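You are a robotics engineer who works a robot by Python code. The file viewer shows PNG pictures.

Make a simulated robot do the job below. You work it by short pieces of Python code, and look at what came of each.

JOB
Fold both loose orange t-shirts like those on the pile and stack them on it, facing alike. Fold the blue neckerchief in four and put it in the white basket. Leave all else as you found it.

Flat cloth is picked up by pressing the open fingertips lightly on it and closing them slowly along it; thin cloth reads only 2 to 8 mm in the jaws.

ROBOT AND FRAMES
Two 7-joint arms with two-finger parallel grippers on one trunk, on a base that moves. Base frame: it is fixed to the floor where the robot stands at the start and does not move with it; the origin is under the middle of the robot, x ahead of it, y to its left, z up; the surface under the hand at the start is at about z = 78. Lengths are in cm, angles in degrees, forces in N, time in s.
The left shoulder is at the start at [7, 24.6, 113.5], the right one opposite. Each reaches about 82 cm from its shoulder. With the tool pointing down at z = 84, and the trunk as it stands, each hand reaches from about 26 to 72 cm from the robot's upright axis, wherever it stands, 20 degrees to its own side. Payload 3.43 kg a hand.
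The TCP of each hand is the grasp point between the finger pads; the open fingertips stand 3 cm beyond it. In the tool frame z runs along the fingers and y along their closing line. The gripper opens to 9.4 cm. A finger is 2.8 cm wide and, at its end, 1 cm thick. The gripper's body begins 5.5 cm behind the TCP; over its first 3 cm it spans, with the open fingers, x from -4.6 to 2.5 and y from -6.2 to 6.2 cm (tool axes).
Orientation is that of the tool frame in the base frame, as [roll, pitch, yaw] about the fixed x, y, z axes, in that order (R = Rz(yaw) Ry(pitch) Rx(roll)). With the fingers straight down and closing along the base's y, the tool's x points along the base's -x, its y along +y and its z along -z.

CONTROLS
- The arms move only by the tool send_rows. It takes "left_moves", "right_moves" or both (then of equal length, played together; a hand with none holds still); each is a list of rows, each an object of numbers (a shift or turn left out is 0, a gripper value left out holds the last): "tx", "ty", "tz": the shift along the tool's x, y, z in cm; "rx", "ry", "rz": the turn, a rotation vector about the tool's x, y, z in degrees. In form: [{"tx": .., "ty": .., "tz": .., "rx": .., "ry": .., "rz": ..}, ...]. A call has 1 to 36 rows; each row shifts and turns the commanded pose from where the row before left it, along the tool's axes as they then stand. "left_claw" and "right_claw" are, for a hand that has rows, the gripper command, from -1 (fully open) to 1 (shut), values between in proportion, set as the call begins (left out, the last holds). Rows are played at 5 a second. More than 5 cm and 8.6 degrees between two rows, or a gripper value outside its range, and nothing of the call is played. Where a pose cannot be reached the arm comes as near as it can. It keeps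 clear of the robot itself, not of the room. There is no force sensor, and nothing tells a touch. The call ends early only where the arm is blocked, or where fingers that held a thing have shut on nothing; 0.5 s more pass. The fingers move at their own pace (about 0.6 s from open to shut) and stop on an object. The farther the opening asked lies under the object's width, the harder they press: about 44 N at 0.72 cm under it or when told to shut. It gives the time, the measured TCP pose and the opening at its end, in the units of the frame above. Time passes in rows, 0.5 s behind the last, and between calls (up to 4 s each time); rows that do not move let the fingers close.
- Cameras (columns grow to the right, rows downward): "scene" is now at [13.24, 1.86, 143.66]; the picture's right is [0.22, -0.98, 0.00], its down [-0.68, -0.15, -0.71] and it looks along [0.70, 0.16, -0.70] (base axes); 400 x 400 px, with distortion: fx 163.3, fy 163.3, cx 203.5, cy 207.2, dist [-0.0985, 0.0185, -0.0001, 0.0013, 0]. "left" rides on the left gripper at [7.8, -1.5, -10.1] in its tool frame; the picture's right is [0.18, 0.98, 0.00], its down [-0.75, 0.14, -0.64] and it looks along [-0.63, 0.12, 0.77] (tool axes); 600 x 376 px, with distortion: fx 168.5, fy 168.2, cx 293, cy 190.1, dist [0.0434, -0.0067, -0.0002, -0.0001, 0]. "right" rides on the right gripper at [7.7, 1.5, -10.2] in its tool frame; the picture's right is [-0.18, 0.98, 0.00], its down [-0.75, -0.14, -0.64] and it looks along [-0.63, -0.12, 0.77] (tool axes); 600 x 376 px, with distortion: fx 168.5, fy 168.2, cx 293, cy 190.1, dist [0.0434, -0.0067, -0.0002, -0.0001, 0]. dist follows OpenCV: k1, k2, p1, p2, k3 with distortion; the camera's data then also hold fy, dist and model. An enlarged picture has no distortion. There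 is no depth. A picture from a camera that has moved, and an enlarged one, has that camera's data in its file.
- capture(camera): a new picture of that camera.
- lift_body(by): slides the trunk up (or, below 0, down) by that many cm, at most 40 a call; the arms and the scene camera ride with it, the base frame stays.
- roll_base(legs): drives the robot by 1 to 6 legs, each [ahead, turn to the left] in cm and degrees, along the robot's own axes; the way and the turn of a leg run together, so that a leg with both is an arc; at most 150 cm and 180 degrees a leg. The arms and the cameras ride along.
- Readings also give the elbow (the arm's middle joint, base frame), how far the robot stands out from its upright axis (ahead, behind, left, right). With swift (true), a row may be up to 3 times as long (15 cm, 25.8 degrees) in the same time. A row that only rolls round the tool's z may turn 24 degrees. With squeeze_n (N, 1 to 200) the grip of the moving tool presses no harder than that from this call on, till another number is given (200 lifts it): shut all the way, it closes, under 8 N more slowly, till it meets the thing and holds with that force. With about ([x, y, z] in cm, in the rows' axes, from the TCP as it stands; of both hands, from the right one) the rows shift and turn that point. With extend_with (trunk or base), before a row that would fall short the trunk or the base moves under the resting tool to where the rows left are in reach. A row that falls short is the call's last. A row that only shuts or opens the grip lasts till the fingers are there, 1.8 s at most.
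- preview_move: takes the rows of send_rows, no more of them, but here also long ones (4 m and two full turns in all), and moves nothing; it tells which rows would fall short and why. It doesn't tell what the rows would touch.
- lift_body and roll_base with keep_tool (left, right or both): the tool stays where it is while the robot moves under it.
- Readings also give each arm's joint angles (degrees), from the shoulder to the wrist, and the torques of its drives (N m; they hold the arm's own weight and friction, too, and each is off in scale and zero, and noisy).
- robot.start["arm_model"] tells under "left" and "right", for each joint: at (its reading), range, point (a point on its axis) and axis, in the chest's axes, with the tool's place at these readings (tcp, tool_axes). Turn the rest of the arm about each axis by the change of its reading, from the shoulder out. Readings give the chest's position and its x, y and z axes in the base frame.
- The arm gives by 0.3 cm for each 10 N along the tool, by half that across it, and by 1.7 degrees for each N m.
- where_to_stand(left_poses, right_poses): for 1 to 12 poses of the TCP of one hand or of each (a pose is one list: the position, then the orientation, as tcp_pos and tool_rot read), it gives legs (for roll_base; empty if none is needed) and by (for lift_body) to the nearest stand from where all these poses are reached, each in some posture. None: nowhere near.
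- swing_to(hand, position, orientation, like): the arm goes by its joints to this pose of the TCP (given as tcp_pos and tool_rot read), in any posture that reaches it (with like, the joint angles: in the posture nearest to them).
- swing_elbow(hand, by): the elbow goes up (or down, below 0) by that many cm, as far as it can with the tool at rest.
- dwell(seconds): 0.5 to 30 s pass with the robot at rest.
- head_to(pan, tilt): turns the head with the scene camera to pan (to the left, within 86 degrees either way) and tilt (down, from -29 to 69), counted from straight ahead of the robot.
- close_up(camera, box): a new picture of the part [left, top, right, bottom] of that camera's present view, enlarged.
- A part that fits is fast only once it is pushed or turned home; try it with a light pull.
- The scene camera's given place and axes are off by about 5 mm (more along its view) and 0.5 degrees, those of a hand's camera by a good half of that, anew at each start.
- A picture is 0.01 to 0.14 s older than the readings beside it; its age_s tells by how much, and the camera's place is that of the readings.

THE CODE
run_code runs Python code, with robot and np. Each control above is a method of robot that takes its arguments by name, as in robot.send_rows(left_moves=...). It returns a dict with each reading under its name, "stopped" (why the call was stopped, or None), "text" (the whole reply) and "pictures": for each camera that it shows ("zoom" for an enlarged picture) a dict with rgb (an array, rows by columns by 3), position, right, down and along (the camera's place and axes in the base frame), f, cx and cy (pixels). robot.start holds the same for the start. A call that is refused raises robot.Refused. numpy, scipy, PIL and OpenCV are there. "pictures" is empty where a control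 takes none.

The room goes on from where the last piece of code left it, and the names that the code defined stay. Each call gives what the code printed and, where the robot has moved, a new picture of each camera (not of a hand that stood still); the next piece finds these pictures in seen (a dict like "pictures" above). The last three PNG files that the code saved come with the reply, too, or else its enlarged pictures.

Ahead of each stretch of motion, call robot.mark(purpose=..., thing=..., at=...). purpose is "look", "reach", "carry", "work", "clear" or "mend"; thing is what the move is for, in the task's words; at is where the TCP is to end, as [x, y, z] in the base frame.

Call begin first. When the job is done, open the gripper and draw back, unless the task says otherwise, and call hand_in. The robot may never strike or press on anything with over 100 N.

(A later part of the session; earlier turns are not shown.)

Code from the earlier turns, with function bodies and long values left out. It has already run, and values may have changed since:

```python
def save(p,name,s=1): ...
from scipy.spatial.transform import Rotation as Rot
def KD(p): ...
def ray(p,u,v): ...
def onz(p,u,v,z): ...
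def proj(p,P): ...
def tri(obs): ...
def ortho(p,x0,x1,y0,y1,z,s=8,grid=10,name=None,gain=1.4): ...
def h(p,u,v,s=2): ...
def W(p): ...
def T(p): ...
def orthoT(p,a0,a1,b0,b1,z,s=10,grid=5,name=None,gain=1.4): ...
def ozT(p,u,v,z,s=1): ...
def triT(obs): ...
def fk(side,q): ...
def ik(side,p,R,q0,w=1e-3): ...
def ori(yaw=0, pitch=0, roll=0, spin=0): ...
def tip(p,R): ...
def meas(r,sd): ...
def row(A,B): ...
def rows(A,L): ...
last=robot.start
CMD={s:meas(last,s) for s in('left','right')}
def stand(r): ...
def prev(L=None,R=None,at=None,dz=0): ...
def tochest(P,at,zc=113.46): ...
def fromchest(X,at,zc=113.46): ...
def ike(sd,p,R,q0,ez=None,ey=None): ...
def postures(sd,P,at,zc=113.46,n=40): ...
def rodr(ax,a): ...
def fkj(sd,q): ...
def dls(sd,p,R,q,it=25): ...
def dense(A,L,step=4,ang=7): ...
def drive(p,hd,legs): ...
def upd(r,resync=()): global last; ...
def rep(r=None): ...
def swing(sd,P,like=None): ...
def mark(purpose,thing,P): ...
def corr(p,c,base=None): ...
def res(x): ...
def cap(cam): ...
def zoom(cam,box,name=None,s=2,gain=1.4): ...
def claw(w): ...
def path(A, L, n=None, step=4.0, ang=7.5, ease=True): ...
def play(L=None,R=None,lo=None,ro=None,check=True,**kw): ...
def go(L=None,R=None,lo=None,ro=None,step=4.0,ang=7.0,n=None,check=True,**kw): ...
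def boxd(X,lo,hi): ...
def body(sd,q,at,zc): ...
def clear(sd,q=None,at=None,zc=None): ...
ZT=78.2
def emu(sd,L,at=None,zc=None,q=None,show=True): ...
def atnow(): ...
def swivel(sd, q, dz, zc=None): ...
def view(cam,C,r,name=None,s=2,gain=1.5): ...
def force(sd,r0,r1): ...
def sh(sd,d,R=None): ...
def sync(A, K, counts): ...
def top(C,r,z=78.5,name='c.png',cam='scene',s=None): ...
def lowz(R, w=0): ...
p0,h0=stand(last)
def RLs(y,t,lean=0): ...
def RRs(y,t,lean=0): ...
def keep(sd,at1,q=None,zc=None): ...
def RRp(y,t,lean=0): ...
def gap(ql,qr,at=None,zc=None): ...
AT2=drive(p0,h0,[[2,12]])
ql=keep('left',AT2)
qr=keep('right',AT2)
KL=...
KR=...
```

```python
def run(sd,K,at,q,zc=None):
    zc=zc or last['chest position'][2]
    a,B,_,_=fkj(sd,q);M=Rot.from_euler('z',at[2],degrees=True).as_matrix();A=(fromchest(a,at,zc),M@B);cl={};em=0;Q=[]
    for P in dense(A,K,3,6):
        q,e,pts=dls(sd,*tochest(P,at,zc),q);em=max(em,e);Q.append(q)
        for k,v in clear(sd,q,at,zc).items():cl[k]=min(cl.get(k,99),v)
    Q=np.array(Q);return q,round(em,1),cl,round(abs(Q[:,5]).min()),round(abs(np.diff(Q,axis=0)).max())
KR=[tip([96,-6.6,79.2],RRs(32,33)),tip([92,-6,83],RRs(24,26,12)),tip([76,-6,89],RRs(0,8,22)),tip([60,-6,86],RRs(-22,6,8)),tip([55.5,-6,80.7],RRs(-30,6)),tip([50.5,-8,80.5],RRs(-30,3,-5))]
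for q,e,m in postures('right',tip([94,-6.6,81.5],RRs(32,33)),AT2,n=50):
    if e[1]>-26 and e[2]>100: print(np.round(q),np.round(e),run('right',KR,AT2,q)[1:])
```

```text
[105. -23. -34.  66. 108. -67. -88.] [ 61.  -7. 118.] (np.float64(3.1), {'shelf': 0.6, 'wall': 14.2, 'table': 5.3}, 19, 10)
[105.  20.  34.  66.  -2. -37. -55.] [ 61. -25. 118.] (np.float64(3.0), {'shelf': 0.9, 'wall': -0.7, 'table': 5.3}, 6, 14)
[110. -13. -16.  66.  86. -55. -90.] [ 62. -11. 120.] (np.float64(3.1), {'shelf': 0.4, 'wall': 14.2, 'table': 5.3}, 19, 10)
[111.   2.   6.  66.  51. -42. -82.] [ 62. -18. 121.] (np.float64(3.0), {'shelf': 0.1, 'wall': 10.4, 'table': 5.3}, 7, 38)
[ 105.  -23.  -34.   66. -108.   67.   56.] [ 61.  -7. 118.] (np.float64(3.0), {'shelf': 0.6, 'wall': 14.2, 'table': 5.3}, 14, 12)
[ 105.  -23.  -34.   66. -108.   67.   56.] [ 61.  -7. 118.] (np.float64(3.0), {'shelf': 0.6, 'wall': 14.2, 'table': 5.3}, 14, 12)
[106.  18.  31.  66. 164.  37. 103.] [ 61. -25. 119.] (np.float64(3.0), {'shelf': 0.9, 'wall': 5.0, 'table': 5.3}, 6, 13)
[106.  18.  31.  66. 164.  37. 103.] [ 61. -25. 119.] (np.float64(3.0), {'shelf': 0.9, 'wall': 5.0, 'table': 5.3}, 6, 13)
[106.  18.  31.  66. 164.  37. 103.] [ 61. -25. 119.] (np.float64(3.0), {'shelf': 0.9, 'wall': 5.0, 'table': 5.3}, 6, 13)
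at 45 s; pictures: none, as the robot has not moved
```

```python
KR=[tip([95.8,-6.6,79.2],RRs(42,35)),tip([93,-6,82.5],RRs(36,30,12)),tip([87,-6,87],RRs(20,20,28)),tip([75,-6,92],RRs(0,8,35)),tip([62,-6,87],RRs(-18,6,12)),tip([55.5,-6,80.7],RRs(-28,6)),tip([50.5,-8,80.5],RRs(-28,0,-10))]
KL=[tip([95.8,7,79.2],RLs(42,35)),tip([93,6.4,82.5],RLs(36,34,12)),tip([87,6.4,87],RLs(20,32,28)),tip([75,6.4,92],RLs(0,32,35)),tip([62,6.4,87],RLs(-18,32,12)),tip([55.5,6.4,80.7],RLs(-28,30)),tip([50.5,8.4,80.5],RLs(-28,22))]
for at in (AT2,drive(p0,h0,[[0,13]])):
 for zc in(113.5,106):
    print('---',at,zc)
    for ey in(-20,-12):
        p,R=tochest(tip([93,-6.6,81.5],RRs(42,35)),at,zc);q,e=ike('right',p,R,np.array([110,-5,0,66,60,-45,-85.]),ey=ey);print('R',np.round(q),run('right',KR,at,q,zc)[1:])
    p,R=tochest(tip([93,7,81.5],RLs(42,35)),at,zc);q2,e=ike('left',p,R,np.array([70,10,110,66,30,80,125.]),ez=105-zc);print('L',np.round(q2),run('left',KL,at,q2,zc)[1:])
a,b=q2,q
for A,B in zip(KL,KR):
    a=emu('left',[A],at,zc,q=a);b=emu('right',[B],at,zc,q=b);print('      gap',gap(a,b,at,zc))
```

```text
--- [27.82  9.46 -2.8 ] 113.5
R [115. -10.  -8.  76.  87. -41. -95.] (np.float64(1.9), {'shelf': 1.2, 'wall': 14.5, 'table': 4.8}, 19, 16)
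R [111. -23. -25.  76. 109. -55. -93.] (np.float64(2.2), {'shelf': 1.9, 'wall': 14.5, 'table': 4.8}, 16, 16)
L [ 70.  24.  97.  74.  53.  57. 172.] (np.float64(0.0), {'shelf': 8.1, 'wall': 41.1, 'table': 4.8}, 52, 10)
--- [27.82  9.46 -2.8 ] 106
R [126. -10.  -7.  81.  79. -45. -86.] (np.float64(10.1), {'shelf': 2.8, 'wall': -3.5, 'table': 4.8}, 2, 110)
R [123. -23. -22.  81. 102. -58. -86.] (np.float64(9.5), {'shelf': 3.4, 'wall': 11.5, 'table': 4.8}, 26, 67)
L [ 78.  26.  96.  79.  57.  64. 172.] (np.float64(1.7), {'shelf': 8.1, 'wall': 40.7, 'table': 4.8}, 61, 13)
--- [25.85  9.76 -1.8 ] 113.5
R [112. -10. -12.  71.  88. -45. -91.] (np.float64(1.8), {'shelf': 2.1, 'wall': 14.9, 'table': 4.8}, 17, 15)
R [107. -23. -31.  71. 111. -59. -88.] (np.float64(1.8), {'shelf': 2.5, 'wall': 14.9, 'table': 4.8}, 17, 16)
L [ 72.  18.  94.  65.  59.  55. 167.] (np.float64(0.0), {'shelf': 8.1, 'wall': 41.1, 'table': 4.8}, 48, 10)
--- [25.85  9.76 -1.8 ] 106
R [123. -10. -11.  76.  81. -48. -83.] (np.float64(6.2), {'shelf': 3.5, 'wall': -4.4, 'table': 4.8}, 25, 99)
R [118. -23. -28.  76. 104. -62. -82.] (np.float64(9.2), {'shelf': 3.9, 'wall': 14.9, 'table': 4.8}, 26, 48)
L [ 89.  20.  81.  71.  75.  53. 172.] (np.float64(0.0), {'shelf': 8.1, 'wall': 41.1, 'table': 4.8}, 49, 16)
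   l [96.  7. 79.] [ 85.  15.  82.  59.  79.  52. 163.] elb [ 62.  38. 103.] err 0.0 {'shelf': 8.9, 'wall': 41.2, 'table': 4.8}
   r [96. -7. 79.] [111. -20. -30.  64. 102. -61. -78.] elb [ 59.  -7. 113.] err 0.0 {'shelf': 4.6, 'wall': 14.9, 'table': 4.8}
      gap 9.9
   l [93.  6. 82.] [ 76.  24.  99.  78.  50.  57. 167.] elb [ 61.  42. 100.] err 0.0 {'shelf': 9.3, 'wall': 41.1, 'table': 5.3}
   r [93. -6. 82.] [ 125.  -19.  -18.   82.  100.  -49. -102.] elb [ 57.  -7. 119.] err 0.0 {'shelf': 4.0, 'wall': 14.9, 'table': 5.7}
      gap 9.2
   l [87.  6. 87.] [ 79.  34.  95. 100.  40.  57. 164.] elb [ 59.  47. 102.] err 0.0 {'shelf': 8.6, 'wall': 41.3, 'table': 7.2}
   r [87. -6. 87.] [ 144.  -20.   -8.  104.  103.  -38. -136.] elb [ 51.  -6. 126.] err 0.0 {'shelf': 3.9, 'wall': 14.9, 'table': 8.5}
      gap 10.2
   l [75.  6. 92.] [ 89.  43.  93. 124.  43.  66. 154.] elb [ 57.  51. 106.] err 0.0 {'shelf': 8.0, 'wall': 42.5, 'table': 11.2}
   r [75. -6. 92.] [ 165.  -20.    3.  126.   98.  -26. -159.] elb [ 42.  -5. 131.] err 3.6 {'shelf': 5.6, 'wall': 14.9, 'table': 13.7}
      gap 11.8
   l [62.  6. 87.] [ 87.  43.  92. 129.  69.  72. 137.] elb [ 57.  51. 105.] err 0.0 {'shelf': 10.6, 'wall': 42.5, 'table': 14.0}
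   r [62. -6. 87.] [ 167.  -20.    8.  133.   58.  -40. -128.] elb [ 41.  -5. 132.] err 4.3 {'shelf': 9.8, 'wall': 14.9, 'table': 13.4}
      gap 8.8
   l [56.  6. 81.] [ 81.  39.  87. 128.  74.  72. 128.] elb [ 58.  50. 102.] err 0.0 {'shelf': 13.9, 'wall': 41.3, 'table': 7.5}
   r [56. -6. 81.] [ 164.  -14.   16.  139.   39.  -34. -120.] elb [ 43.  -8. 132.] err 1.4 {'shelf': 14.0, 'wall': 14.9, 'table': 10.1}
      gap 5.7
   l [50.  8. 80.] [ 85.  38.  83. 138.  65.  77. 141.] elb [ 59.  49. 104.] err 0.0 {'shelf': 16.1, 'wall': 41.5, 'table': 8.0}
   r [50. -8. 80.] [ 164.  -19.   16.  139.   38.  -44. -112.] elb [ 43.  -5. 131.] err 2.9 {'shelf': 18.0, 'wall': 14.9, 'table': 8.7}
      gap 7.0
at 45 s; pictures: none, as the robot has not moved
```

```python
C0=np.array([75.3,.1]);C1=np.array([59.5,8.3])
def spinposes(C0,C1,dR,dL,zR,zL,phis,yR=25,pR=22,yL=0):
    PL,PR=[],[]
    for ph in phis:
        u=ph/90; c=np.array([C0[0]+(C1[0]-C0[0])*u**1.9,C0[1]+(C1[1]-C0[1])*u]); e=np.array([np.cos(np.radians(ph)),-np.sin(np.radians(ph))])
        Rr=ori(yaw=yR-ph,pitch=pR*max(0,1-u*1.25)); Rl=ori(yaw=yL-ph,spin=180)
        fw=np.array([np.cos(np.radians(yR-ph)),np.sin(np.radians(yR-ph))])
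        PR.append(tip([*(c+dR*e+fw*1.4*(Rr[2,2]*-1-1)),zR+lowz(Rr)],Rr));PL.append(tip([*(c+dL*e),zL],Rl))
    return PL,PR
PL,PR=spinposes(C0,C1,15.5,-19,78.7,78.4,[0,20,45,70,90])
emu('left',PL)
for dz in(0,3):
    q=swivel('right',last['right_joint angles'],dz);print(q);emu('right',PR,q=q)
```

```text
l [56.  0. 78.] [ 57.  20.  94. 116.  19. 119.  67.] elb [64. 33. 98.] err 0.0 {'shelf': 14.0, 'wall': 28.8, 'table': 8.1}
   l [57.  8. 78.] [ 59.  38.  91. 130.  23. 112.  49.] elb [ 63.  41. 101.] err 0.0 {'shelf': 14.1, 'wall': 30.5, 'table': 8.1}
   l [58. 18. 78.] [ 62.  60.  87. 141.  29. 101.  21.] elb [ 59.  51. 105.] err 0.0 {'shelf': 13.7, 'wall': 39.7, 'table': 8.1}
   l [59. 24. 78.] [ 11.  67. 139. 141.  19. 113. -31.] elb [ 50.  56. 101.] err 1.4 {'shelf': 15.7, 'wall': 45.8, 'table': 7.5}
   l [60. 27. 78.] [  8.  76. 142. 141.  30. 102. -49.] elb [ 49.  58. 105.] err 1.6 {'shelf': 17.1, 'wall': 50.1, 'table': 7.3}
[112.5 -14.1  44.9  72.9 -47.9 -46.   51.7]
   r [91.  0. 79.] [ 92.  -8.  50.  45. -48. -49.  20.] elb [ 55. -17. 113.] err 0.0 {'shelf': 5.0, 'wall': 13.0, 'table': 7.8}
   r [89. -3. 79.] [ 97.  -9.  43.  49. -44. -55.  44.] elb [ 55. -17. 115.] err 0.0 {'shelf': 5.6, 'wall': 13.1, 'table': 8.0}
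   r [82. -7. 79.] [107.  -5.  36.  68. -38. -55.  73.] elb [ 55. -19. 120.] err 0.0 {'shelf': 5.3, 'wall': 11.2, 'table': 8.6}
   r [71. -8. 79.] [120.  -1.  30.  95. -34. -44.  97.] elb [ 52. -21. 126.] err 0.0 {'shelf': 5.9, 'wall': 9.4, 'table': 8.4}
   r [60. -7. 79.] [134.  -9.  26. 120. -34. -23. 119.] elb [ 49. -16. 131.] err 0.0 {'shelf': 10.3, 'wall': 9.9, 'table': 8.4}
[117.83 -19.97  36.94  72.9  -33.84 -39.68  42.99]
   r [91.  0. 79.] [ 96. -12.  40.  45. -36. -46.  16.] elb [ 55. -16. 114.] err 0.0 {'shelf': 4.8, 'wall': 14.2, 'table': 7.8}
   r [89. -3. 79.] [100. -13.  33.  49. -31. -51.  39.] elb [ 55. -15. 116.] err 0.0 {'shelf': 5.2, 'wall': 14.2, 'table': 8.0}
   r [82. -7. 79.] [111. -11.  27.  68. -24. -50.  65.] elb [ 54. -16. 121.] err 0.0 {'shelf': 4.9, 'wall': 14.0, 'table': 8.6}
   r [71. -8. 79.] [124.  -9.  23.  95. -18. -38.  85.] elb [ 52. -17. 127.] err 0.0 {'shelf': 5.7, 'wall': 13.3, 'table': 8.4}
   r [60. -7. 79.] [137. -15.  24. 120. -14. -19. 100.] elb [ 49. -13. 132.] err 0.0 {'shelf': 10.2, 'wall': 13.9, 'table': 8.4}
at 45 s; pictures: none, as the robot has not moved
```

```python
def spinposes(C0,C1,dR,dL,zR,zL,phis,yR=25,pR=22,yL=0,pL=-12):
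    PL,PR=[],[]
    for ph in phis:
        u=ph/90; c=np.array([C0[0]+(C1[0]-C0[0])*u**1.9,C0[1]+(C1[1]-C0[1])*u]); e=np.array([np.cos(np.radians(ph)),-np.sin(np.radians(ph))])
        Rr=ori(yaw=yR-ph,pitch=pR*max(0,1-u*1.25)); Rl=ori(yaw=yL-ph,pitch=pL*u,spin=180)
        PR.append(tip([*(c+dR*e),zR+lowz(Rr)],Rr));PL.append(tip([*(c+dL*e),zL+lowz(Rl)],Rl))
    return PL,PR
C1=np.array([59.5,7])
PL,PR=spinposes(C0,C1,16,-17,78.7,78.4,[0,20,45,70,90])
ql=emu('left',PL);qr=emu('right',PR)
print('to pinch')
FR=lambda roll=0,pitch=-10:ori(pitch=pitch,roll=roll,spin=180); NL=lambda roll=0,pitch=0:ori(pitch=pitch,roll=roll)
ql=emu('left',[tip([57,15,84],ori(yaw=-130,spin=180)),tip([52.8,-14.3,79],NL())],q=ql)
qr=emu('right',[tip([63,-9,84],ori(yaw=30)),tip([66,-12,83],ori(yaw=120)),tip([66.2,-14.3,79],FR())],q=qr);print(gap(ql,qr))
ql=emu('left',[tip([52.8,-9,86],NL()),tip([52.8,6,93],NL(-10))],q=ql);qr=emu('right',[tip([66.2,-9,86],FR()),tip([66.2,6,93],FR(-10,-3))],q=qr);print(gap(ql,qr))
A3=drive(p0,h0,[[-3,38]]);print(A3)
at0=np.array(atnow())
for u in np.linspace(0,1,8):
    ql=dls('left',*tochest(tip([52.8,6,93],NL(-10)),at0+(A3-at0)*u),ql)[0];qr=dls('right',*tochest(tip([66.2,6,93],FR(-10,-3)),at0+(A3-at0)*u),qr)[0]
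print(ql,qr,clear('right',qr,A3),gap(ql,qr,A3))
ql=emu('left',[tip([52.8,27,81],NL(-25)),tip([52.8,33,80.5],NL(-5))],A3,q=ql);qr=emu('right',[tip([66.2,27,81],FR(-25)),tip([66.2,33,80.5],FR(-5))],A3,q=qr);print(gap(ql,qr,A3))
```

```text
l [58.  0. 78.] [ 57.  21.  96. 113.  20. 118.  64.] elb [64. 33. 99.] err 0.0 {'shelf': 13.9, 'wall': 28.8, 'table': 8.1}
   l [58.  7. 78.] [ 59.  36.  94. 124.  27. 113.  45.] elb [ 64.  40. 101.] err 0.0 {'shelf': 13.8, 'wall': 30.3, 'table': 8.1}
   l [59. 16. 79.] [ 64.  52.  89. 132.  34. 108.  17.] elb [ 62.  47. 105.] err 0.0 {'shelf': 12.8, 'wall': 37.9, 'table': 8.2}
   l [60. 21. 79.] [ 71.  61.  82. 136.  34. 107. -11.] elb [ 60.  51. 108.] err 0.0 {'shelf': 12.6, 'wall': 42.5, 'table': 8.3}
   l [60. 24. 79.] [ 75.  64.  75. 140.  30. 108. -30.] elb [ 59.  52. 109.] err 0.0 {'shelf': 13.1, 'wall': 45.3, 'table': 8.3}
   r [91.  0. 79.] [ 91.  -9.  51.  42. -47. -51.  19.] elb [ 55. -16. 112.] err 0.0 {'shelf': 5.0, 'wall': 13.4, 'table': 7.8}
   r [89. -4. 79.] [ 95.  -9.  44.  46. -43. -56.  43.] elb [ 55. -17. 114.] err 0.0 {'shelf': 5.6, 'wall': 13.3, 'table': 8.0}
   r [82. -8. 79.] [106.  -4.  37.  67. -38. -56.  72.] elb [ 55. -19. 119.] err 0.0 {'shelf': 5.2, 'wall': 10.6, 'table': 8.6}
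   r [ 71. -10.  79.] [120.   1.  30.  95. -35. -44.  96.] elb [ 52. -22. 126.] err 0.0 {'shelf': 5.8, 'wall': 8.3, 'table': 8.4}
   r [60. -9. 79.] [134.  -6.  24. 121. -36. -22. 118.] elb [ 49. -17. 132.] err 0.0 {'shelf': 10.3, 'wall': 8.7, 'table': 8.4}
to pinch
   l [57. 15. 84.] [ 42.  48. 116. 140.  12. 135. -84.] elb [59. 47. 99.] err 1.0 {'shelf': 12.6, 'wall': 41.4, 'table': 8.9}
   l [ 53. -14.  79.] [  56.   -9.   96.   86.   14.  121. -116.] elb [60. 18. 98.] err 0.0 {'shelf': 17.6, 'wall': 14.4, 'table': 8.7}
   r [63. -9. 84.] [126.  18.  41. 117. -53. -54.  43.] elb [ 48. -29. 128.] err 0.0 {'shelf': 12.0, 'wall': 0.9, 'table': 8.7}
   r [ 66. -12.  83.] [111.  31.  53. 110. -61. -71. -44.] elb [ 47. -35. 121.] err 0.0 {'shelf': 10.2, 'wall': -4.7, 'table': 12.7}
   r [ 66. -14.  79.] [  96.   32.   62.   98.  -55.  -85. -110.] elb [ 48. -35. 115.] err 0.0 {'shelf': 10.2, 'wall': -5.5, 'table': 8.7}
3.0
   l [53. -9. 86.] [  63.   -0.   99.  103.   17.  132. -115.] elb [ 63.  22. 101.] err 0.0 {'shelf': 14.0, 'wall': 15.5, 'table': 10.1}
   l [53.  6. 93.] [  58.   28.  116.  139.   21.  140. -119.] elb [ 64.  37. 100.] err 1.3 {'shelf': 12.8, 'wall': 21.6, 'table': 16.3}
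   r [66. -9. 86.] [ 104.   27.   65.  100.  -45.  -90. -102.] elb [ 49. -33. 119.] err 0.0 {'shelf': 5.4, 'wall': -4.8, 'table': 10.1}
   r [66.  6. 93.] [114.  -2.  70.  90. -35. -97. -82.] elb [ 53. -19. 124.] err 0.0 {'shelf': 4.5, 'wall': -1.7, 'table': 16.4}
2.0
[22.91  9.55 23.2 ]
[  64.17   -5.52  106.37  108.04   22.47  131.94 -145.75] [130.65  46.94  48.97 123.97 -40.97 -94.33 -65.66] {'shelf': 5.2, 'wall': 8.5, 'table': 22.0} 4.4
   l [53. 27. 81.] [  37.   42.  121.  122.   41.  102. -168.] elb [27. 57. 96.] err 0.0 {'shelf': 19.7, 'wall': 38.6, 'table': 8.1}
   l [53. 33. 80.] [  50.   44.  110.  124.   27.  114. -168.] elb [ 29.  59. 100.] err 0.0 {'shelf': 22.7, 'wall': 61.2, 'table': 8.6}
   r [66. 27. 81.] [  97.   -8.   53.   59.  -23. -107.  -68.] elb [ 63.   7. 115.] err 0.0 {'shelf': 5.0, 'wall': 10.9, 'table': 8.2}
   r [66. 33. 80.] [ 96.  -3.  59.  64. -35. -85. -75.] elb [ 64.   5. 115.] err 0.0 {'shelf': 6.8, 'wall': 19.7, 'table': 8.7}
5.8
at 45 s; pictures: none, as the robot has not moved
```

```python
PL,PR=spinposes(C0,C1,16,-17,78.75,78.45,[0])
mark('reach','flat orange t-shirt',PR[0])
up=lambda P,d:(P[0]+[0,0,d],P[1])
go([up(PL[0],2.5),PL[0]],[tip([88,2.5,83],PR[0][1]),up(PR[0],1.5),PR[0]],lo=9.4,ro=9.4,step=3)
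rep();print(clear('right'))
view('left',[57,0,ZT],10,'a.png');view('right',[91,0,ZT],11,'b.png');
```

```text
l tip [58.29  0.09 78.51] d [-0.01 -0.01  0.06] ang 0.0 op 9.4 q [ 58.  21.  96. 113.  20. 118.  64.] elb [64. 33. 99.] tq [13.25, -0.16, 5.38, 5.74]
r tip [91.37  0.11 79.26] d [ 0.07 -0.   -0.02] ang 0.3 op 9.4 q [ 90.  -9.  51.  41. -47. -51.  18.] elb [ 55. -16. 112.] tq [19.6, -0.54, 3.38, -4.52]
t 46.7 stand (array([25.85,  9.76]), np.float64(-14.799999999999997)) zc 113.53 out [70.0, 27.0, 38.0, 31.0] stopped None
{'shelf': 6.6, 'wall': 13.6, 'table': 7.8}
at 47 s; pictures: scene, right, left, a.png, b.png
```

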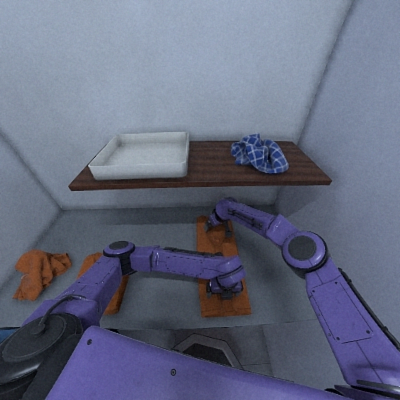

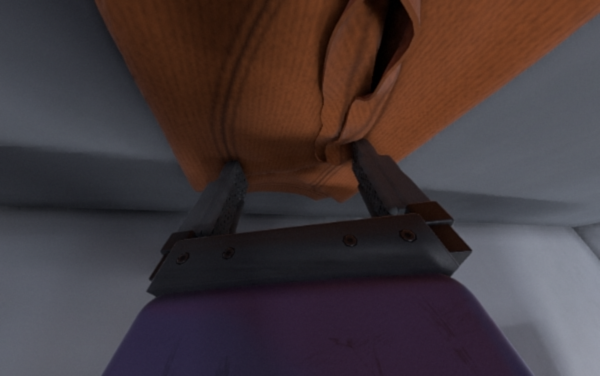

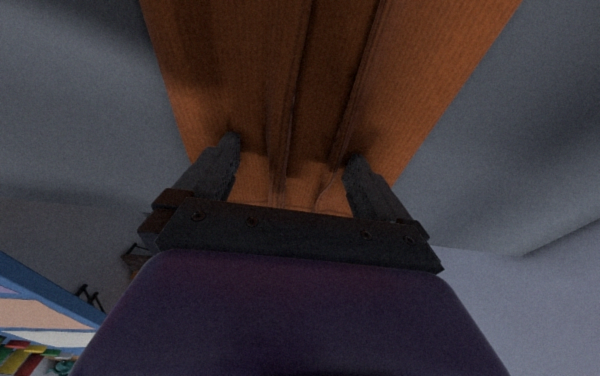

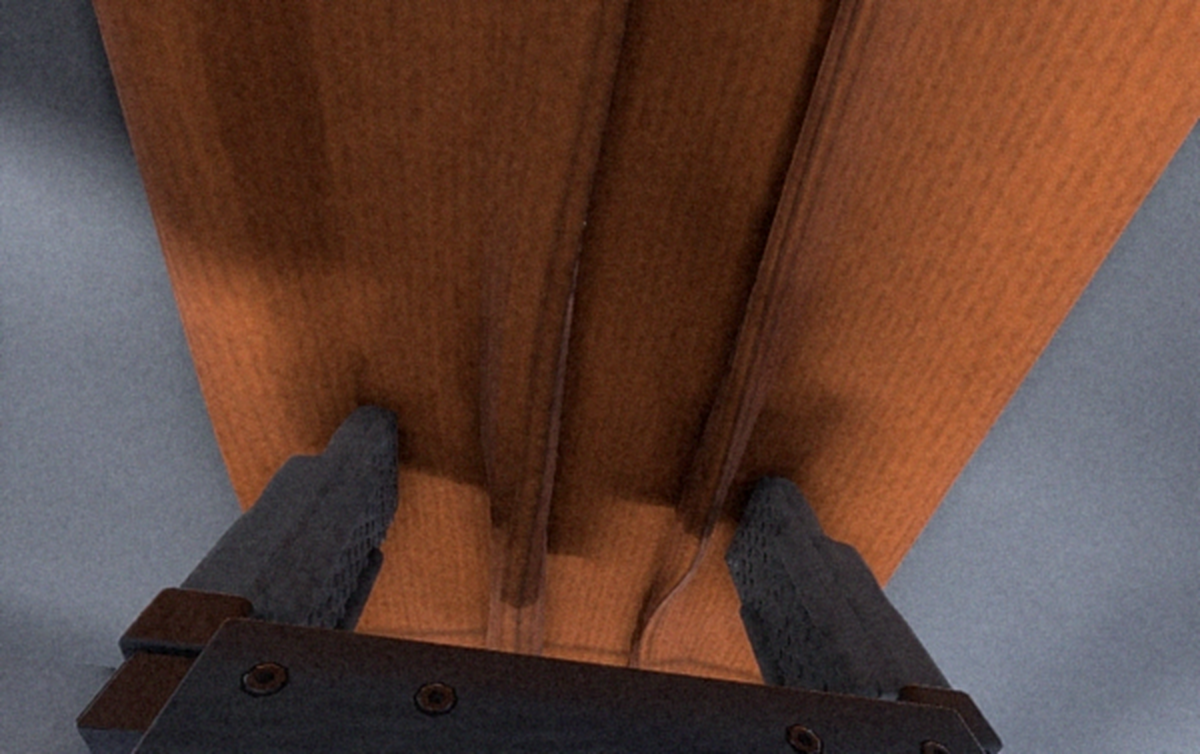

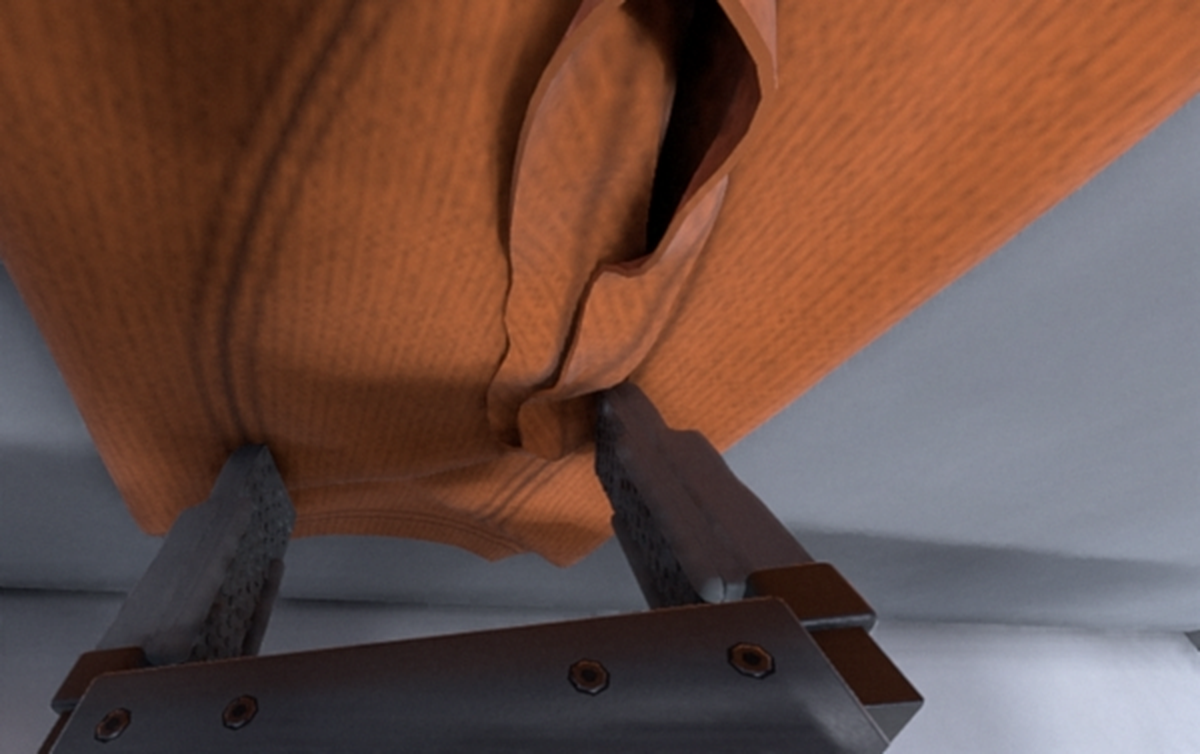

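```python
PL,PR=spinposes(C0,C1,16,-17,78.3,78.36,[0])
go(PL,PR,n=1);rep()
phs=np.arange(0,91,3.)
PL,PR=spinposes(C0,C1,16,-17,78.3,78.36,phs)
mark('work','flat orange t-shirt',PR[-1])
play(PL[1:11],PR[1:11]);rep();print(clear('right'))
top([72,3],30,78.8);view('left',[59,10,ZT],12,'a.png');view('right',[87,-5,ZT],12,'b.png');
```

```text
l tip [58.29  0.07 78.47] d [-0.02 -0.03  0.11] ang 0.1 op 9.4 q [ 58.  21.  96. 113.  20. 117.  65.] elb [64. 33. 99.] tq [13.34, -1.14, 4.65, 4.71]
r tip [91.32  0.11 79.06] d [ 0.02 -0.    0.23] ang 0.3 op 9.39 q [ 90.  -9.  51.  41. -47. -51.  18.] elb [ 55. -16. 112.] tq [16.64, -0.3, 3.21, -4.08]
t 47.3 stand (array([25.85,  9.76]), np.float64(-14.799999999999997)) zc 113.53 out [70.0, 27.0, 38.0, 31.0] stopped None
l tip [58.54 10.81 78.54] d [-0.09 -0.09  0.08] ang 0.2 op 9.4 q [ 61.  42.  92. 128.  30. 111.  34.] elb [ 63.  43. 102.] tq [12.65, 1.77, 4.51, 4.5]
r tip [87.32 -5.53 78.83] d [0.11 0.04 0.21] ang 0.7 op 9.4 q [ 99.  -7.  40.  53. -41. -56.  54.] elb [ 55. -18. 116.] tq [17.6, 0.9, 1.85, -4.51]
t 50.1 stand (array([25.85,  9.76]), np.float64(-14.799999999999997)) zc 113.47 out [66.0, 27.0, 48.0, 31.0] stopped None
{'shelf': 5.3, 'wall': 12.2, 'table': 8.4}
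at 53 s; pictures: scene, right, left, c.png, a.png, b.png
```

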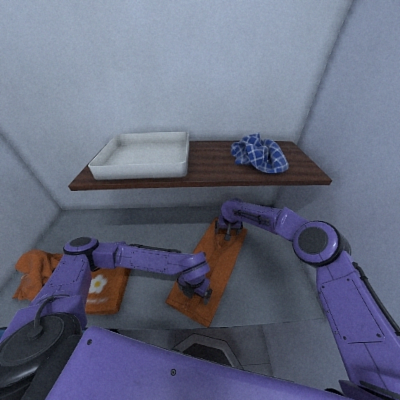

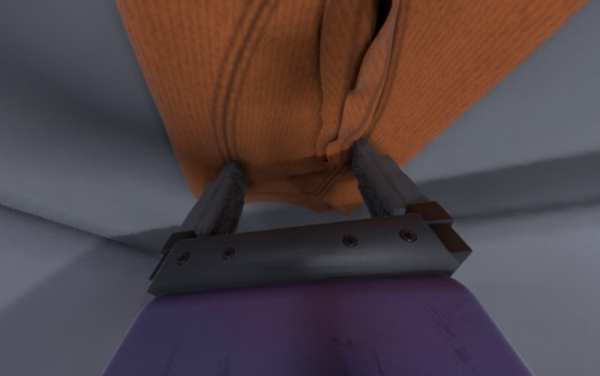

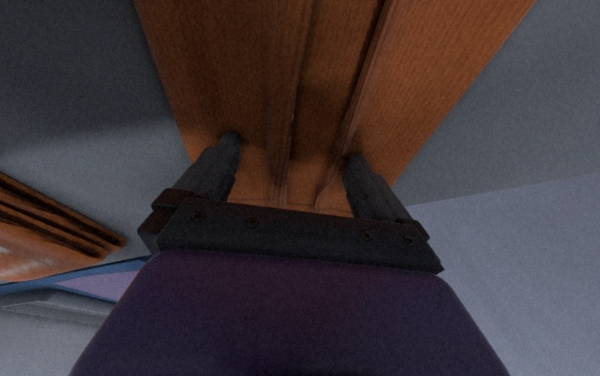

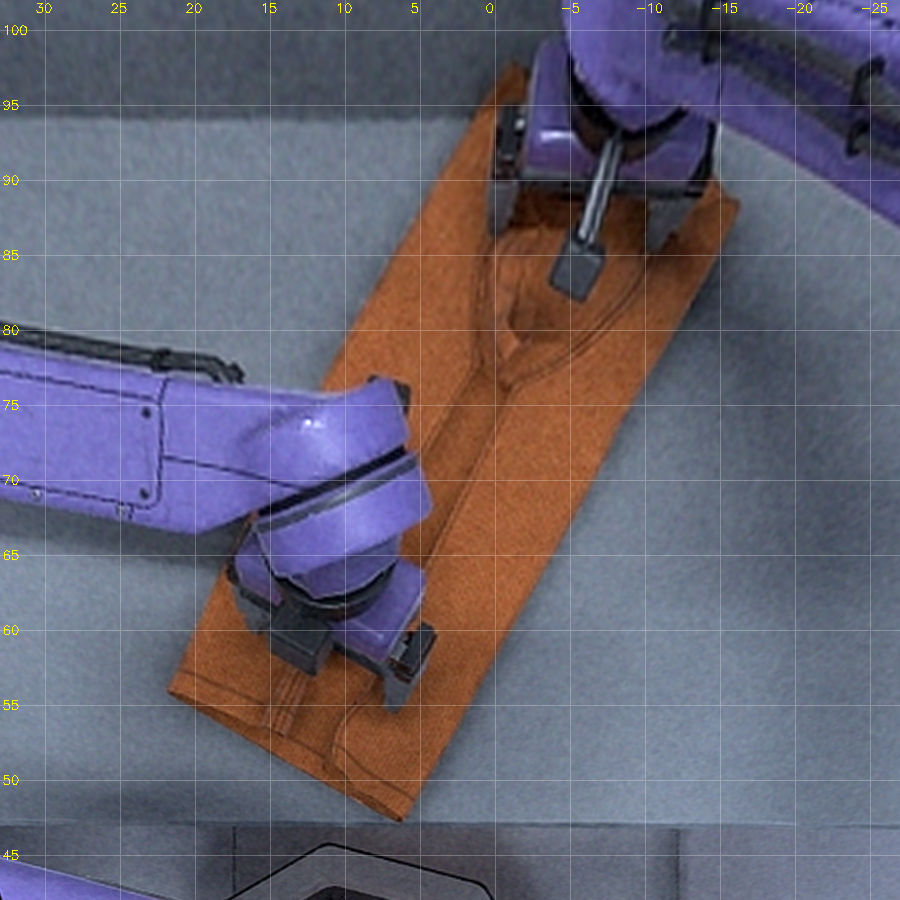

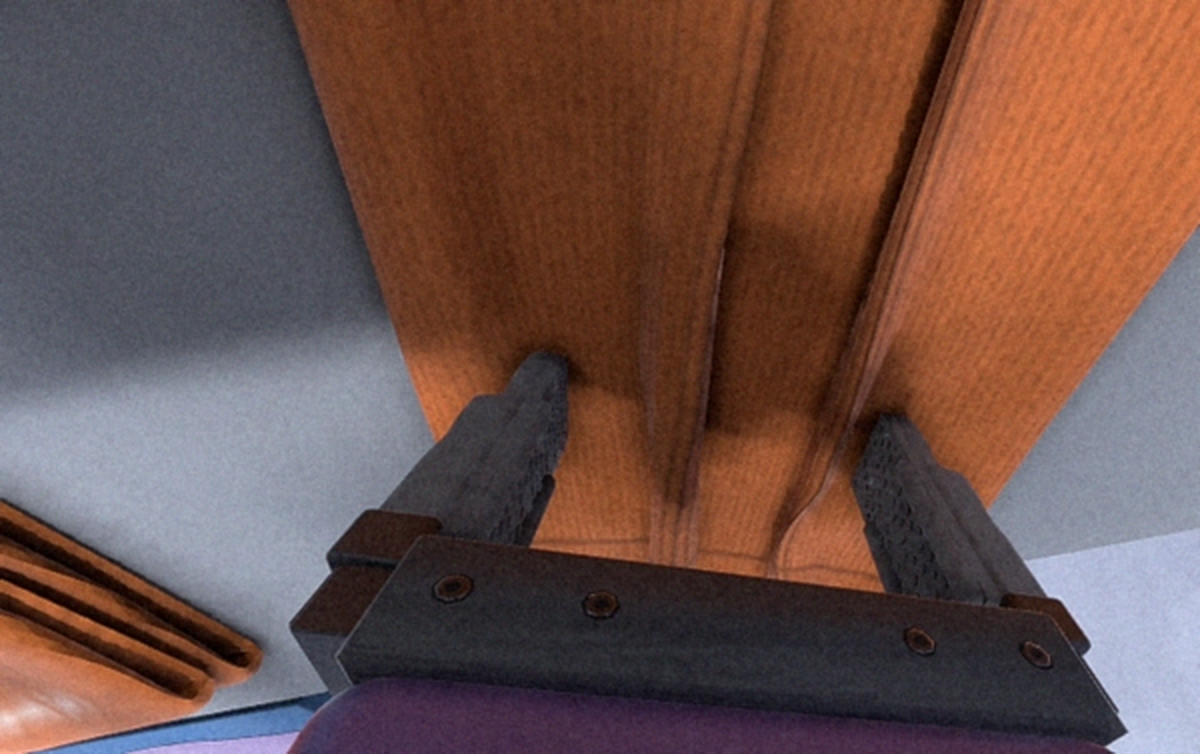

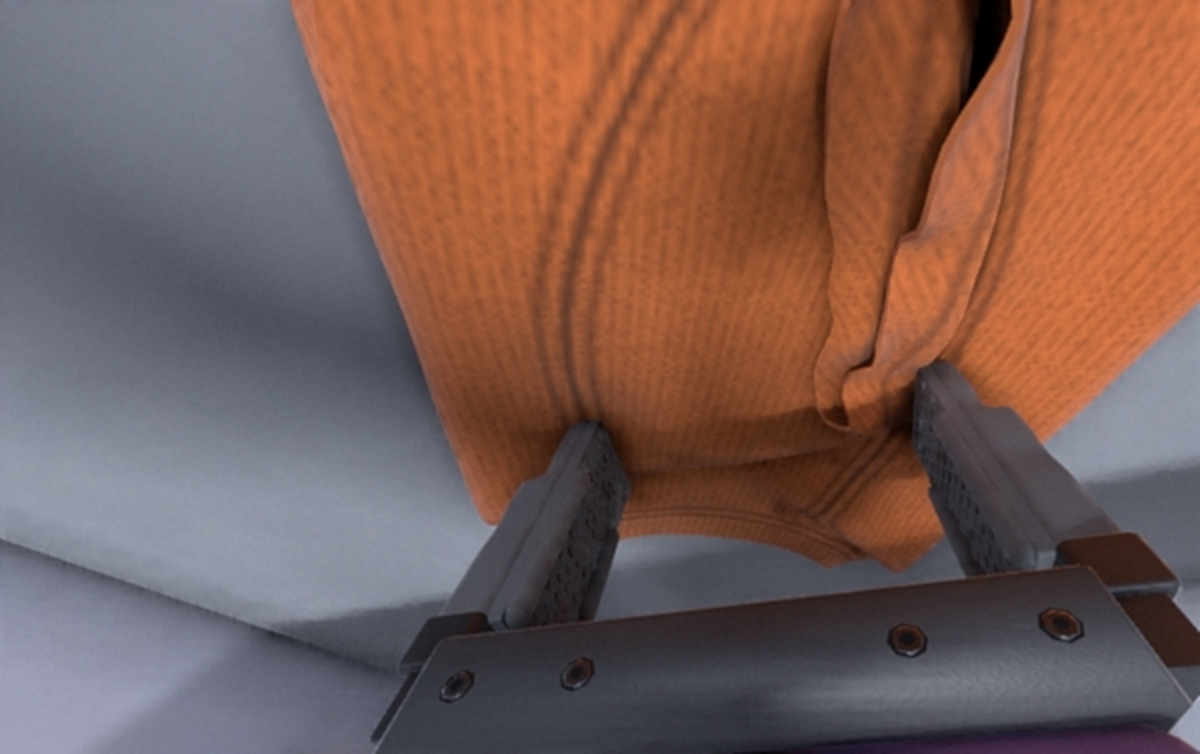

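```python
PR2=[up(P,.25*min(1,i/12)) for i,P in enumerate(PR[11:])]
play(PL[11:],PR2);rep();print(clear('right'))
top([62,7],30,78.8);view('left',[59,24,ZT],12,'a.png');view('right',[59,-9,ZT],12,'b.png');
```

```text
l tip [59.5  23.96 78.69] d [-0.   -0.03  0.04] ang 0.2 op 9.4 q [ 76.  63.  75. 139.  30. 108. -30.] elb [ 60.  52. 109.] tq [10.16, 2.36, 3.36, 3.9]
r tip [59.67 -9.02 78.64] d [ 0.15 -0.04  0.09] ang 0.6 op 9.4 q [134.  -5.  24. 121. -38. -22. 118.] elb [ 49. -18. 131.] tq [11.84, 2.02, 0.87, -2.17]
t 62.4 stand (array([25.85,  9.76]), np.float64(-14.799999999999997)) zc 113.49 out [43.0, 27.0, 56.0, 31.0] stopped None
{'shelf': 16.8, 'wall': 12.1, 'table': 8.3}
at 64 s; pictures: scene, right, left, c.png, a.png, b.png
```

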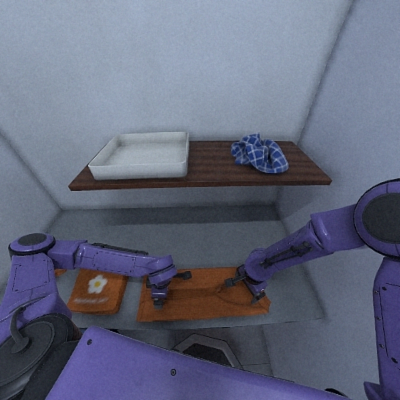

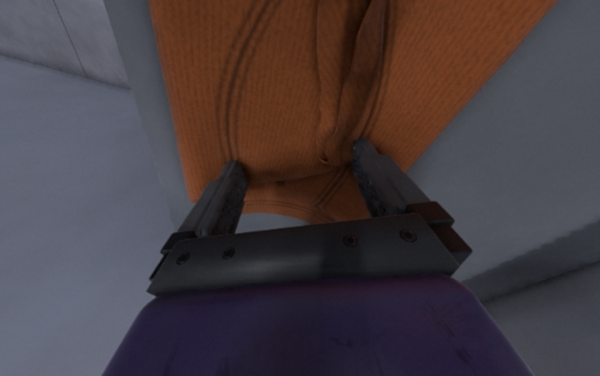

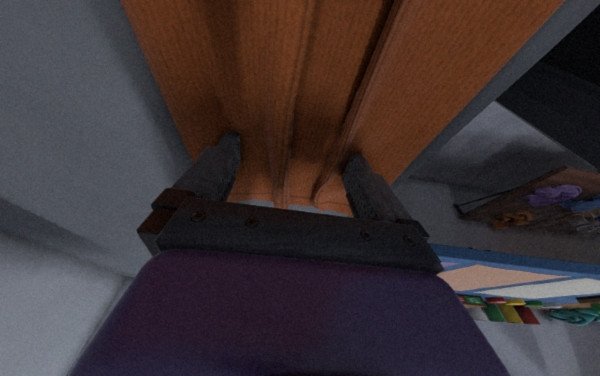

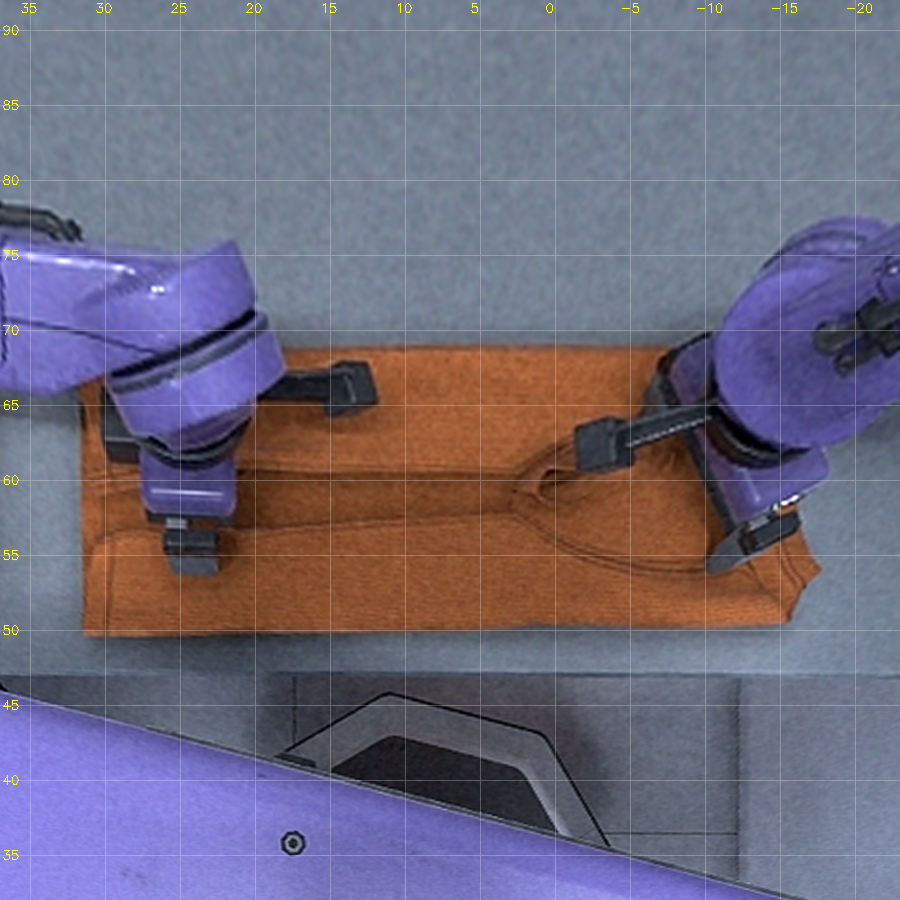

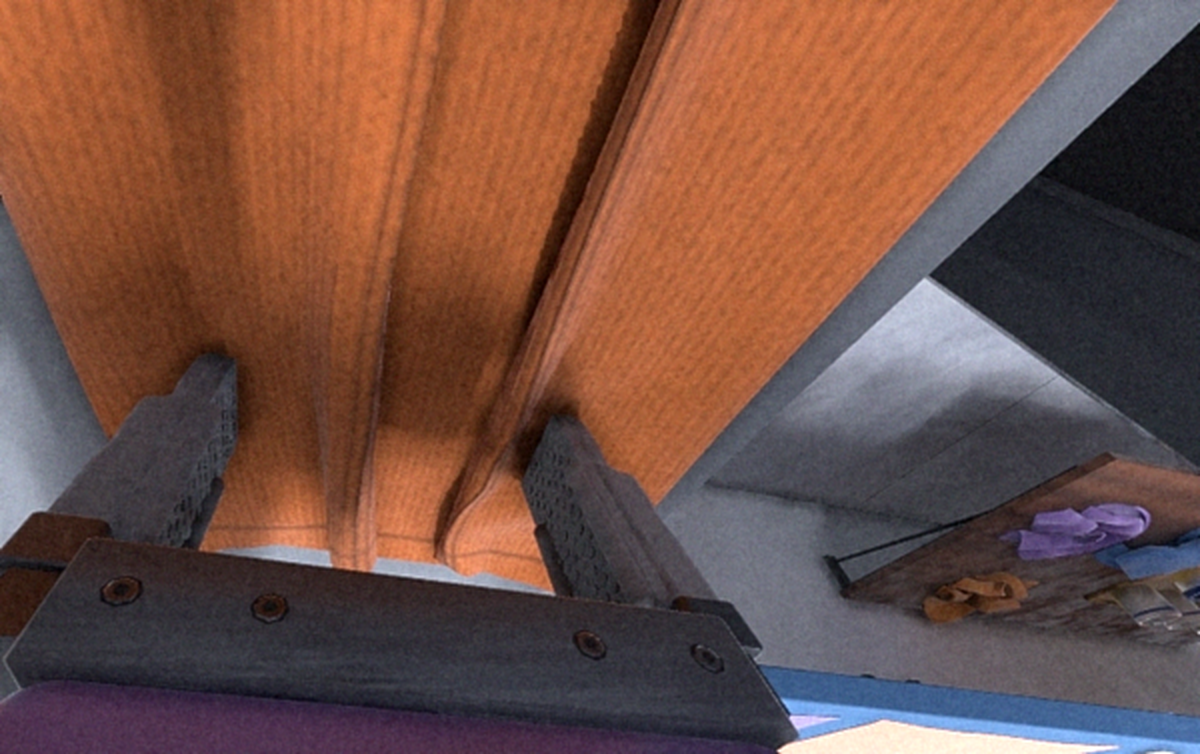

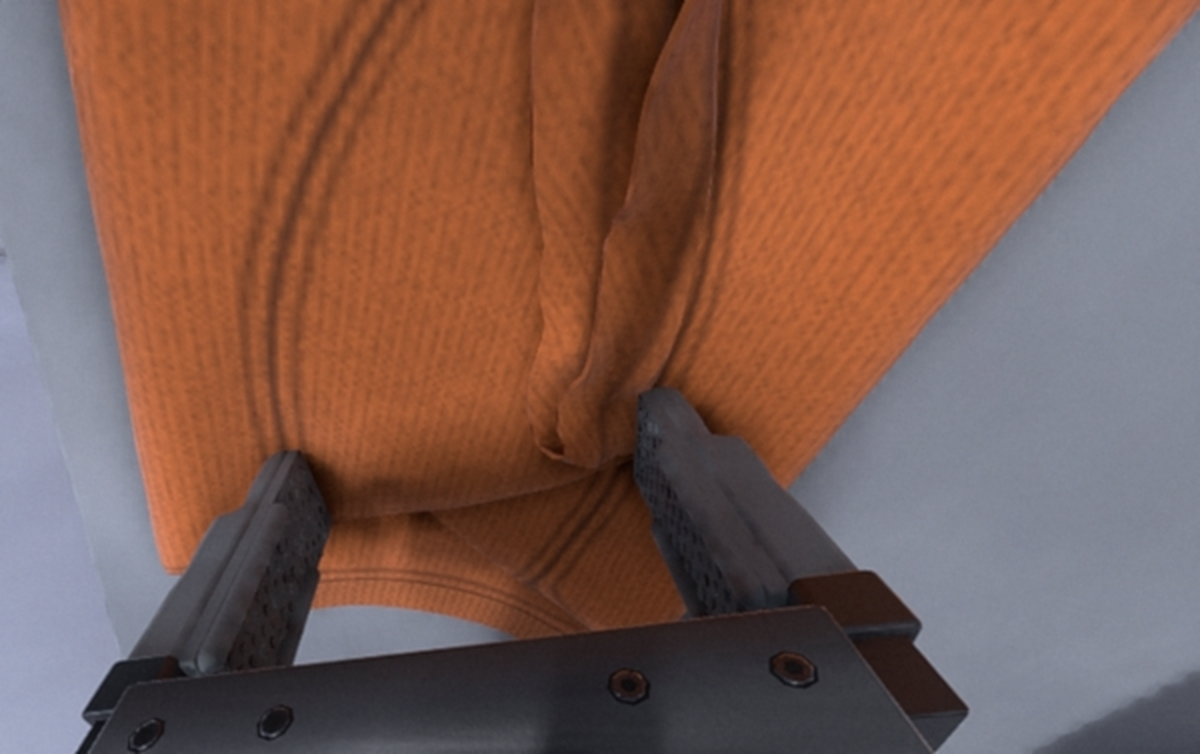

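```python
Pup=tip([61,-10,83.5],CMD['right'][1]);q1=emu('right',[Pup]);at=atnow()
Ppre=tip([66.3,-14,82],FR())
def jpath(sd,q1,q2,at=None):
    at=atnow() if at is None else at;zc=last['chest position'][2]
    for s in np.linspace(0,1,7):
        q=np.array(q1)+(np.array(q2)-q1)*s;a,B,_,_=fkj(sd,q);print('   ',np.round(fromchest(a+3*B[:,2],at,zc),1),np.round(B[:,2],2),clear(sd,q,at))
for ey in(-24,-20):
    q2,e=ike('right',*tochest(Ppre,at),np.array([125,0,25,100,-30,-45,-140.]),ey=ey+5 if False else ey);print(np.round(q2),e);jpath('right',q1,q2)
    qr=emu('right',[tip([66.3,-14,78.5],FR()),tip([66.3,-9,86],FR()),tip([66.3,6,93],FR(-10,-5))],q=q2)
ql=emu('left',[tip([60.5,21,83],ori(yaw=-100,pitch=-12,spin=180)),tip([59,5,84],ori(yaw=-140,spin=180)),tip([52.9,-13.9,79],NL())])
```

```text
r [ 61. -10.  84.] [139.   2.  27. 121. -33. -33. 117.] elb [ 47. -21. 134.] err 0.0 {'shelf': 14.0, 'wall': 9.2, 'table': 9.9}
[ 129.    1.   22.  100.  -11.  -52. -147.] 1.6143614844816661e-06
    [ 61.  -10.   83.5] [ 0.  0. -1.] {'shelf': 14.0, 'wall': 9.2, 'table': 13.2}
    [ 62.1 -10.8  83.2] [-0.02 -0.02 -1.  ] {'shelf': 12.7, 'wall': 9.0, 'table': 12.8}
    [ 63.1 -11.5  83. ] [-0.05 -0.03 -1.  ] {'shelf': 11.6, 'wall': 8.9, 'table': 12.6}
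    [ 64.  -12.2  82.7] [-0.08 -0.04 -1.  ] {'shelf': 10.6, 'wall': 8.8, 'table': 12.1}
    [ 64.8 -12.9  82.5] [-0.11 -0.05 -0.99] {'shelf': 9.7, 'wall': 8.7, 'table': 11.7}
    [ 65.6 -13.5  82.2] [-0.14 -0.05 -0.99] {'shelf': 9.0, 'wall': 8.7, 'table': 11.6}
    [ 66.3 -14.   82. ] [-0.17 -0.04 -0.98] {'shelf': 8.2, 'wall': 8.6, 'table': 11.7}
   r [ 66. -14.  78.] [ 124.   -1.   20.   97.  -13.  -48. -147.] elb [ 51. -21. 127.] err 0.0 {'shelf': 9.0, 'wall': 8.7, 'table': 8.2}
   r [66. -9. 86.] [ 134.   -3.   27.  100.   -6.  -57. -141.] elb [ 49. -19. 132.] err 0.0 {'shelf': 5.3, 'wall': 9.4, 'table': 9.7}
   r [66.  6. 93.] [ 140.  -20.   46.   88.   -4.  -75. -113.] elb [ 47.  -9. 133.] err 0.0 {'shelf': 4.0, 'wall': 12.4, 'table': 16.4}
[ 132.   -8.   15.  100.    4.  -49. -158.] 3.519446913573789e-06
    [ 61.  -10.   83.5] [ 0.  0. -1.] {'shelf': 14.0, 'wall': 9.2, 'table': 13.2}
    [ 61.8 -11.1  83.1] [-0.03 -0.03 -1.  ] {'shelf': 12.8, 'wall': 9.7, 'table': 12.6}
    [ 62.7 -12.1  82.7] [-0.06 -0.05 -1.  ] {'shelf': 11.8, 'wall': 10.3, 'table': 12.2}
    [ 63.5 -12.9  82.4] [-0.09 -0.06 -0.99] {'shelf': 10.8, 'wall': 10.9, 'table': 11.7}
    [ 64.4 -13.5  82.2] [-0.12 -0.06 -0.99] {'shelf': 9.9, 'wall': 11.5, 'table': 11.3}
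    [ 65.3 -13.8  82.1] [-0.15 -0.06 -0.99] {'shelf': 9.1, 'wall': 12.1, 'table': 11.3}
    [ 66.3 -14.   82. ] [-0.17 -0.04 -0.98] {'shelf': 8.1, 'wall': 12.7, 'table': 11.7}
   r [ 66. -14.  78.] [ 126.   -9.   14.   97.    2.  -45. -159.] elb [ 52. -17. 128.] err 0.0 {'shelf': 8.9, 'wall': 12.8, 'table': 8.2}
   r [66. -9. 86.] [ 138.  -11.   21.  100.    8.  -55. -152.] elb [ 48. -15. 133.] err 0.0 {'shelf': 5.3, 'wall': 13.4, 'table': 9.7}
   r [66.  6. 93.] [ 139.  -18.   47.   88.   -6.  -75. -111.] elb [ 48. -10. 132.] err 0.0 {'shelf': 4.0, 'wall': 14.2, 'table': 16.4}
   l [60. 21. 83.] [ 82.  58.  78. 140.  35. 114. -39.] elb [ 62.  49. 111.] err 0.0 {'shelf': 10.3, 'wall': 43.7, 'table': 9.8}
   l [59.  5. 84.] [ 81.  32.  84. 125.  46. 103. -63.] elb [ 67.  37. 109.] err 0.0 {'shelf': 5.8, 'wall': 33.0, 'table': 12.8}
   l [ 53. -14.  79.] [ 79. -10.  78.  87.  50.  96. -95.] elb [ 63.  17. 107.] err 0.0 {'shelf': 5.6, 'wall': 14.8, 'table': 8.7}
at 64 s; pictures: none, as the robot has not moved
```

```python
OP2=4.2
Ppre=tip([66.3,-13.9,84],FR());q2,e=ike('right',*tochest(Ppre,at),np.array([130,0,22,100,-11,-52,-147.]),ey=-24)
mark('reach','flat orange t-shirt',tip([66.3,-13.9,78.5],FR()))
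go([tip([60.5,23,84],CMD['left'][1])],[tip([61,-10,84.3],CMD['right'][1])],lo=None,ro=None,n=2)
swing('right',Ppre,q2);rep()
ps=top([60,-8],16,78.7,'c.png')
```

```text
l tip [60.47 23.   83.97] d [-0.03  0.01 -0.02] ang 0.1 op 9.4 q [ 81.  63.  81. 141.  37. 116. -34.] elb [ 60.  52. 111.] tq [11.19, 1.5, 5.2, 3.44]
r tip [ 66.31 -13.85  83.98] d [0. 0. 0.] ang 0.0 op 9.4 q [ 131.    3.   23.  100.  -11.  -55. -145.] elb [ 49. -22. 130.] tq [15.16, 2.03, 2.22, -5.41]
t 69.8 stand (array([25.85,  9.76]), np.float64(-14.799999999999997)) zc 113.44 out [58.0, 27.0, 56.0, 31.0] stopped None
at 70 s; pictures: scene, right, left, c.png
```

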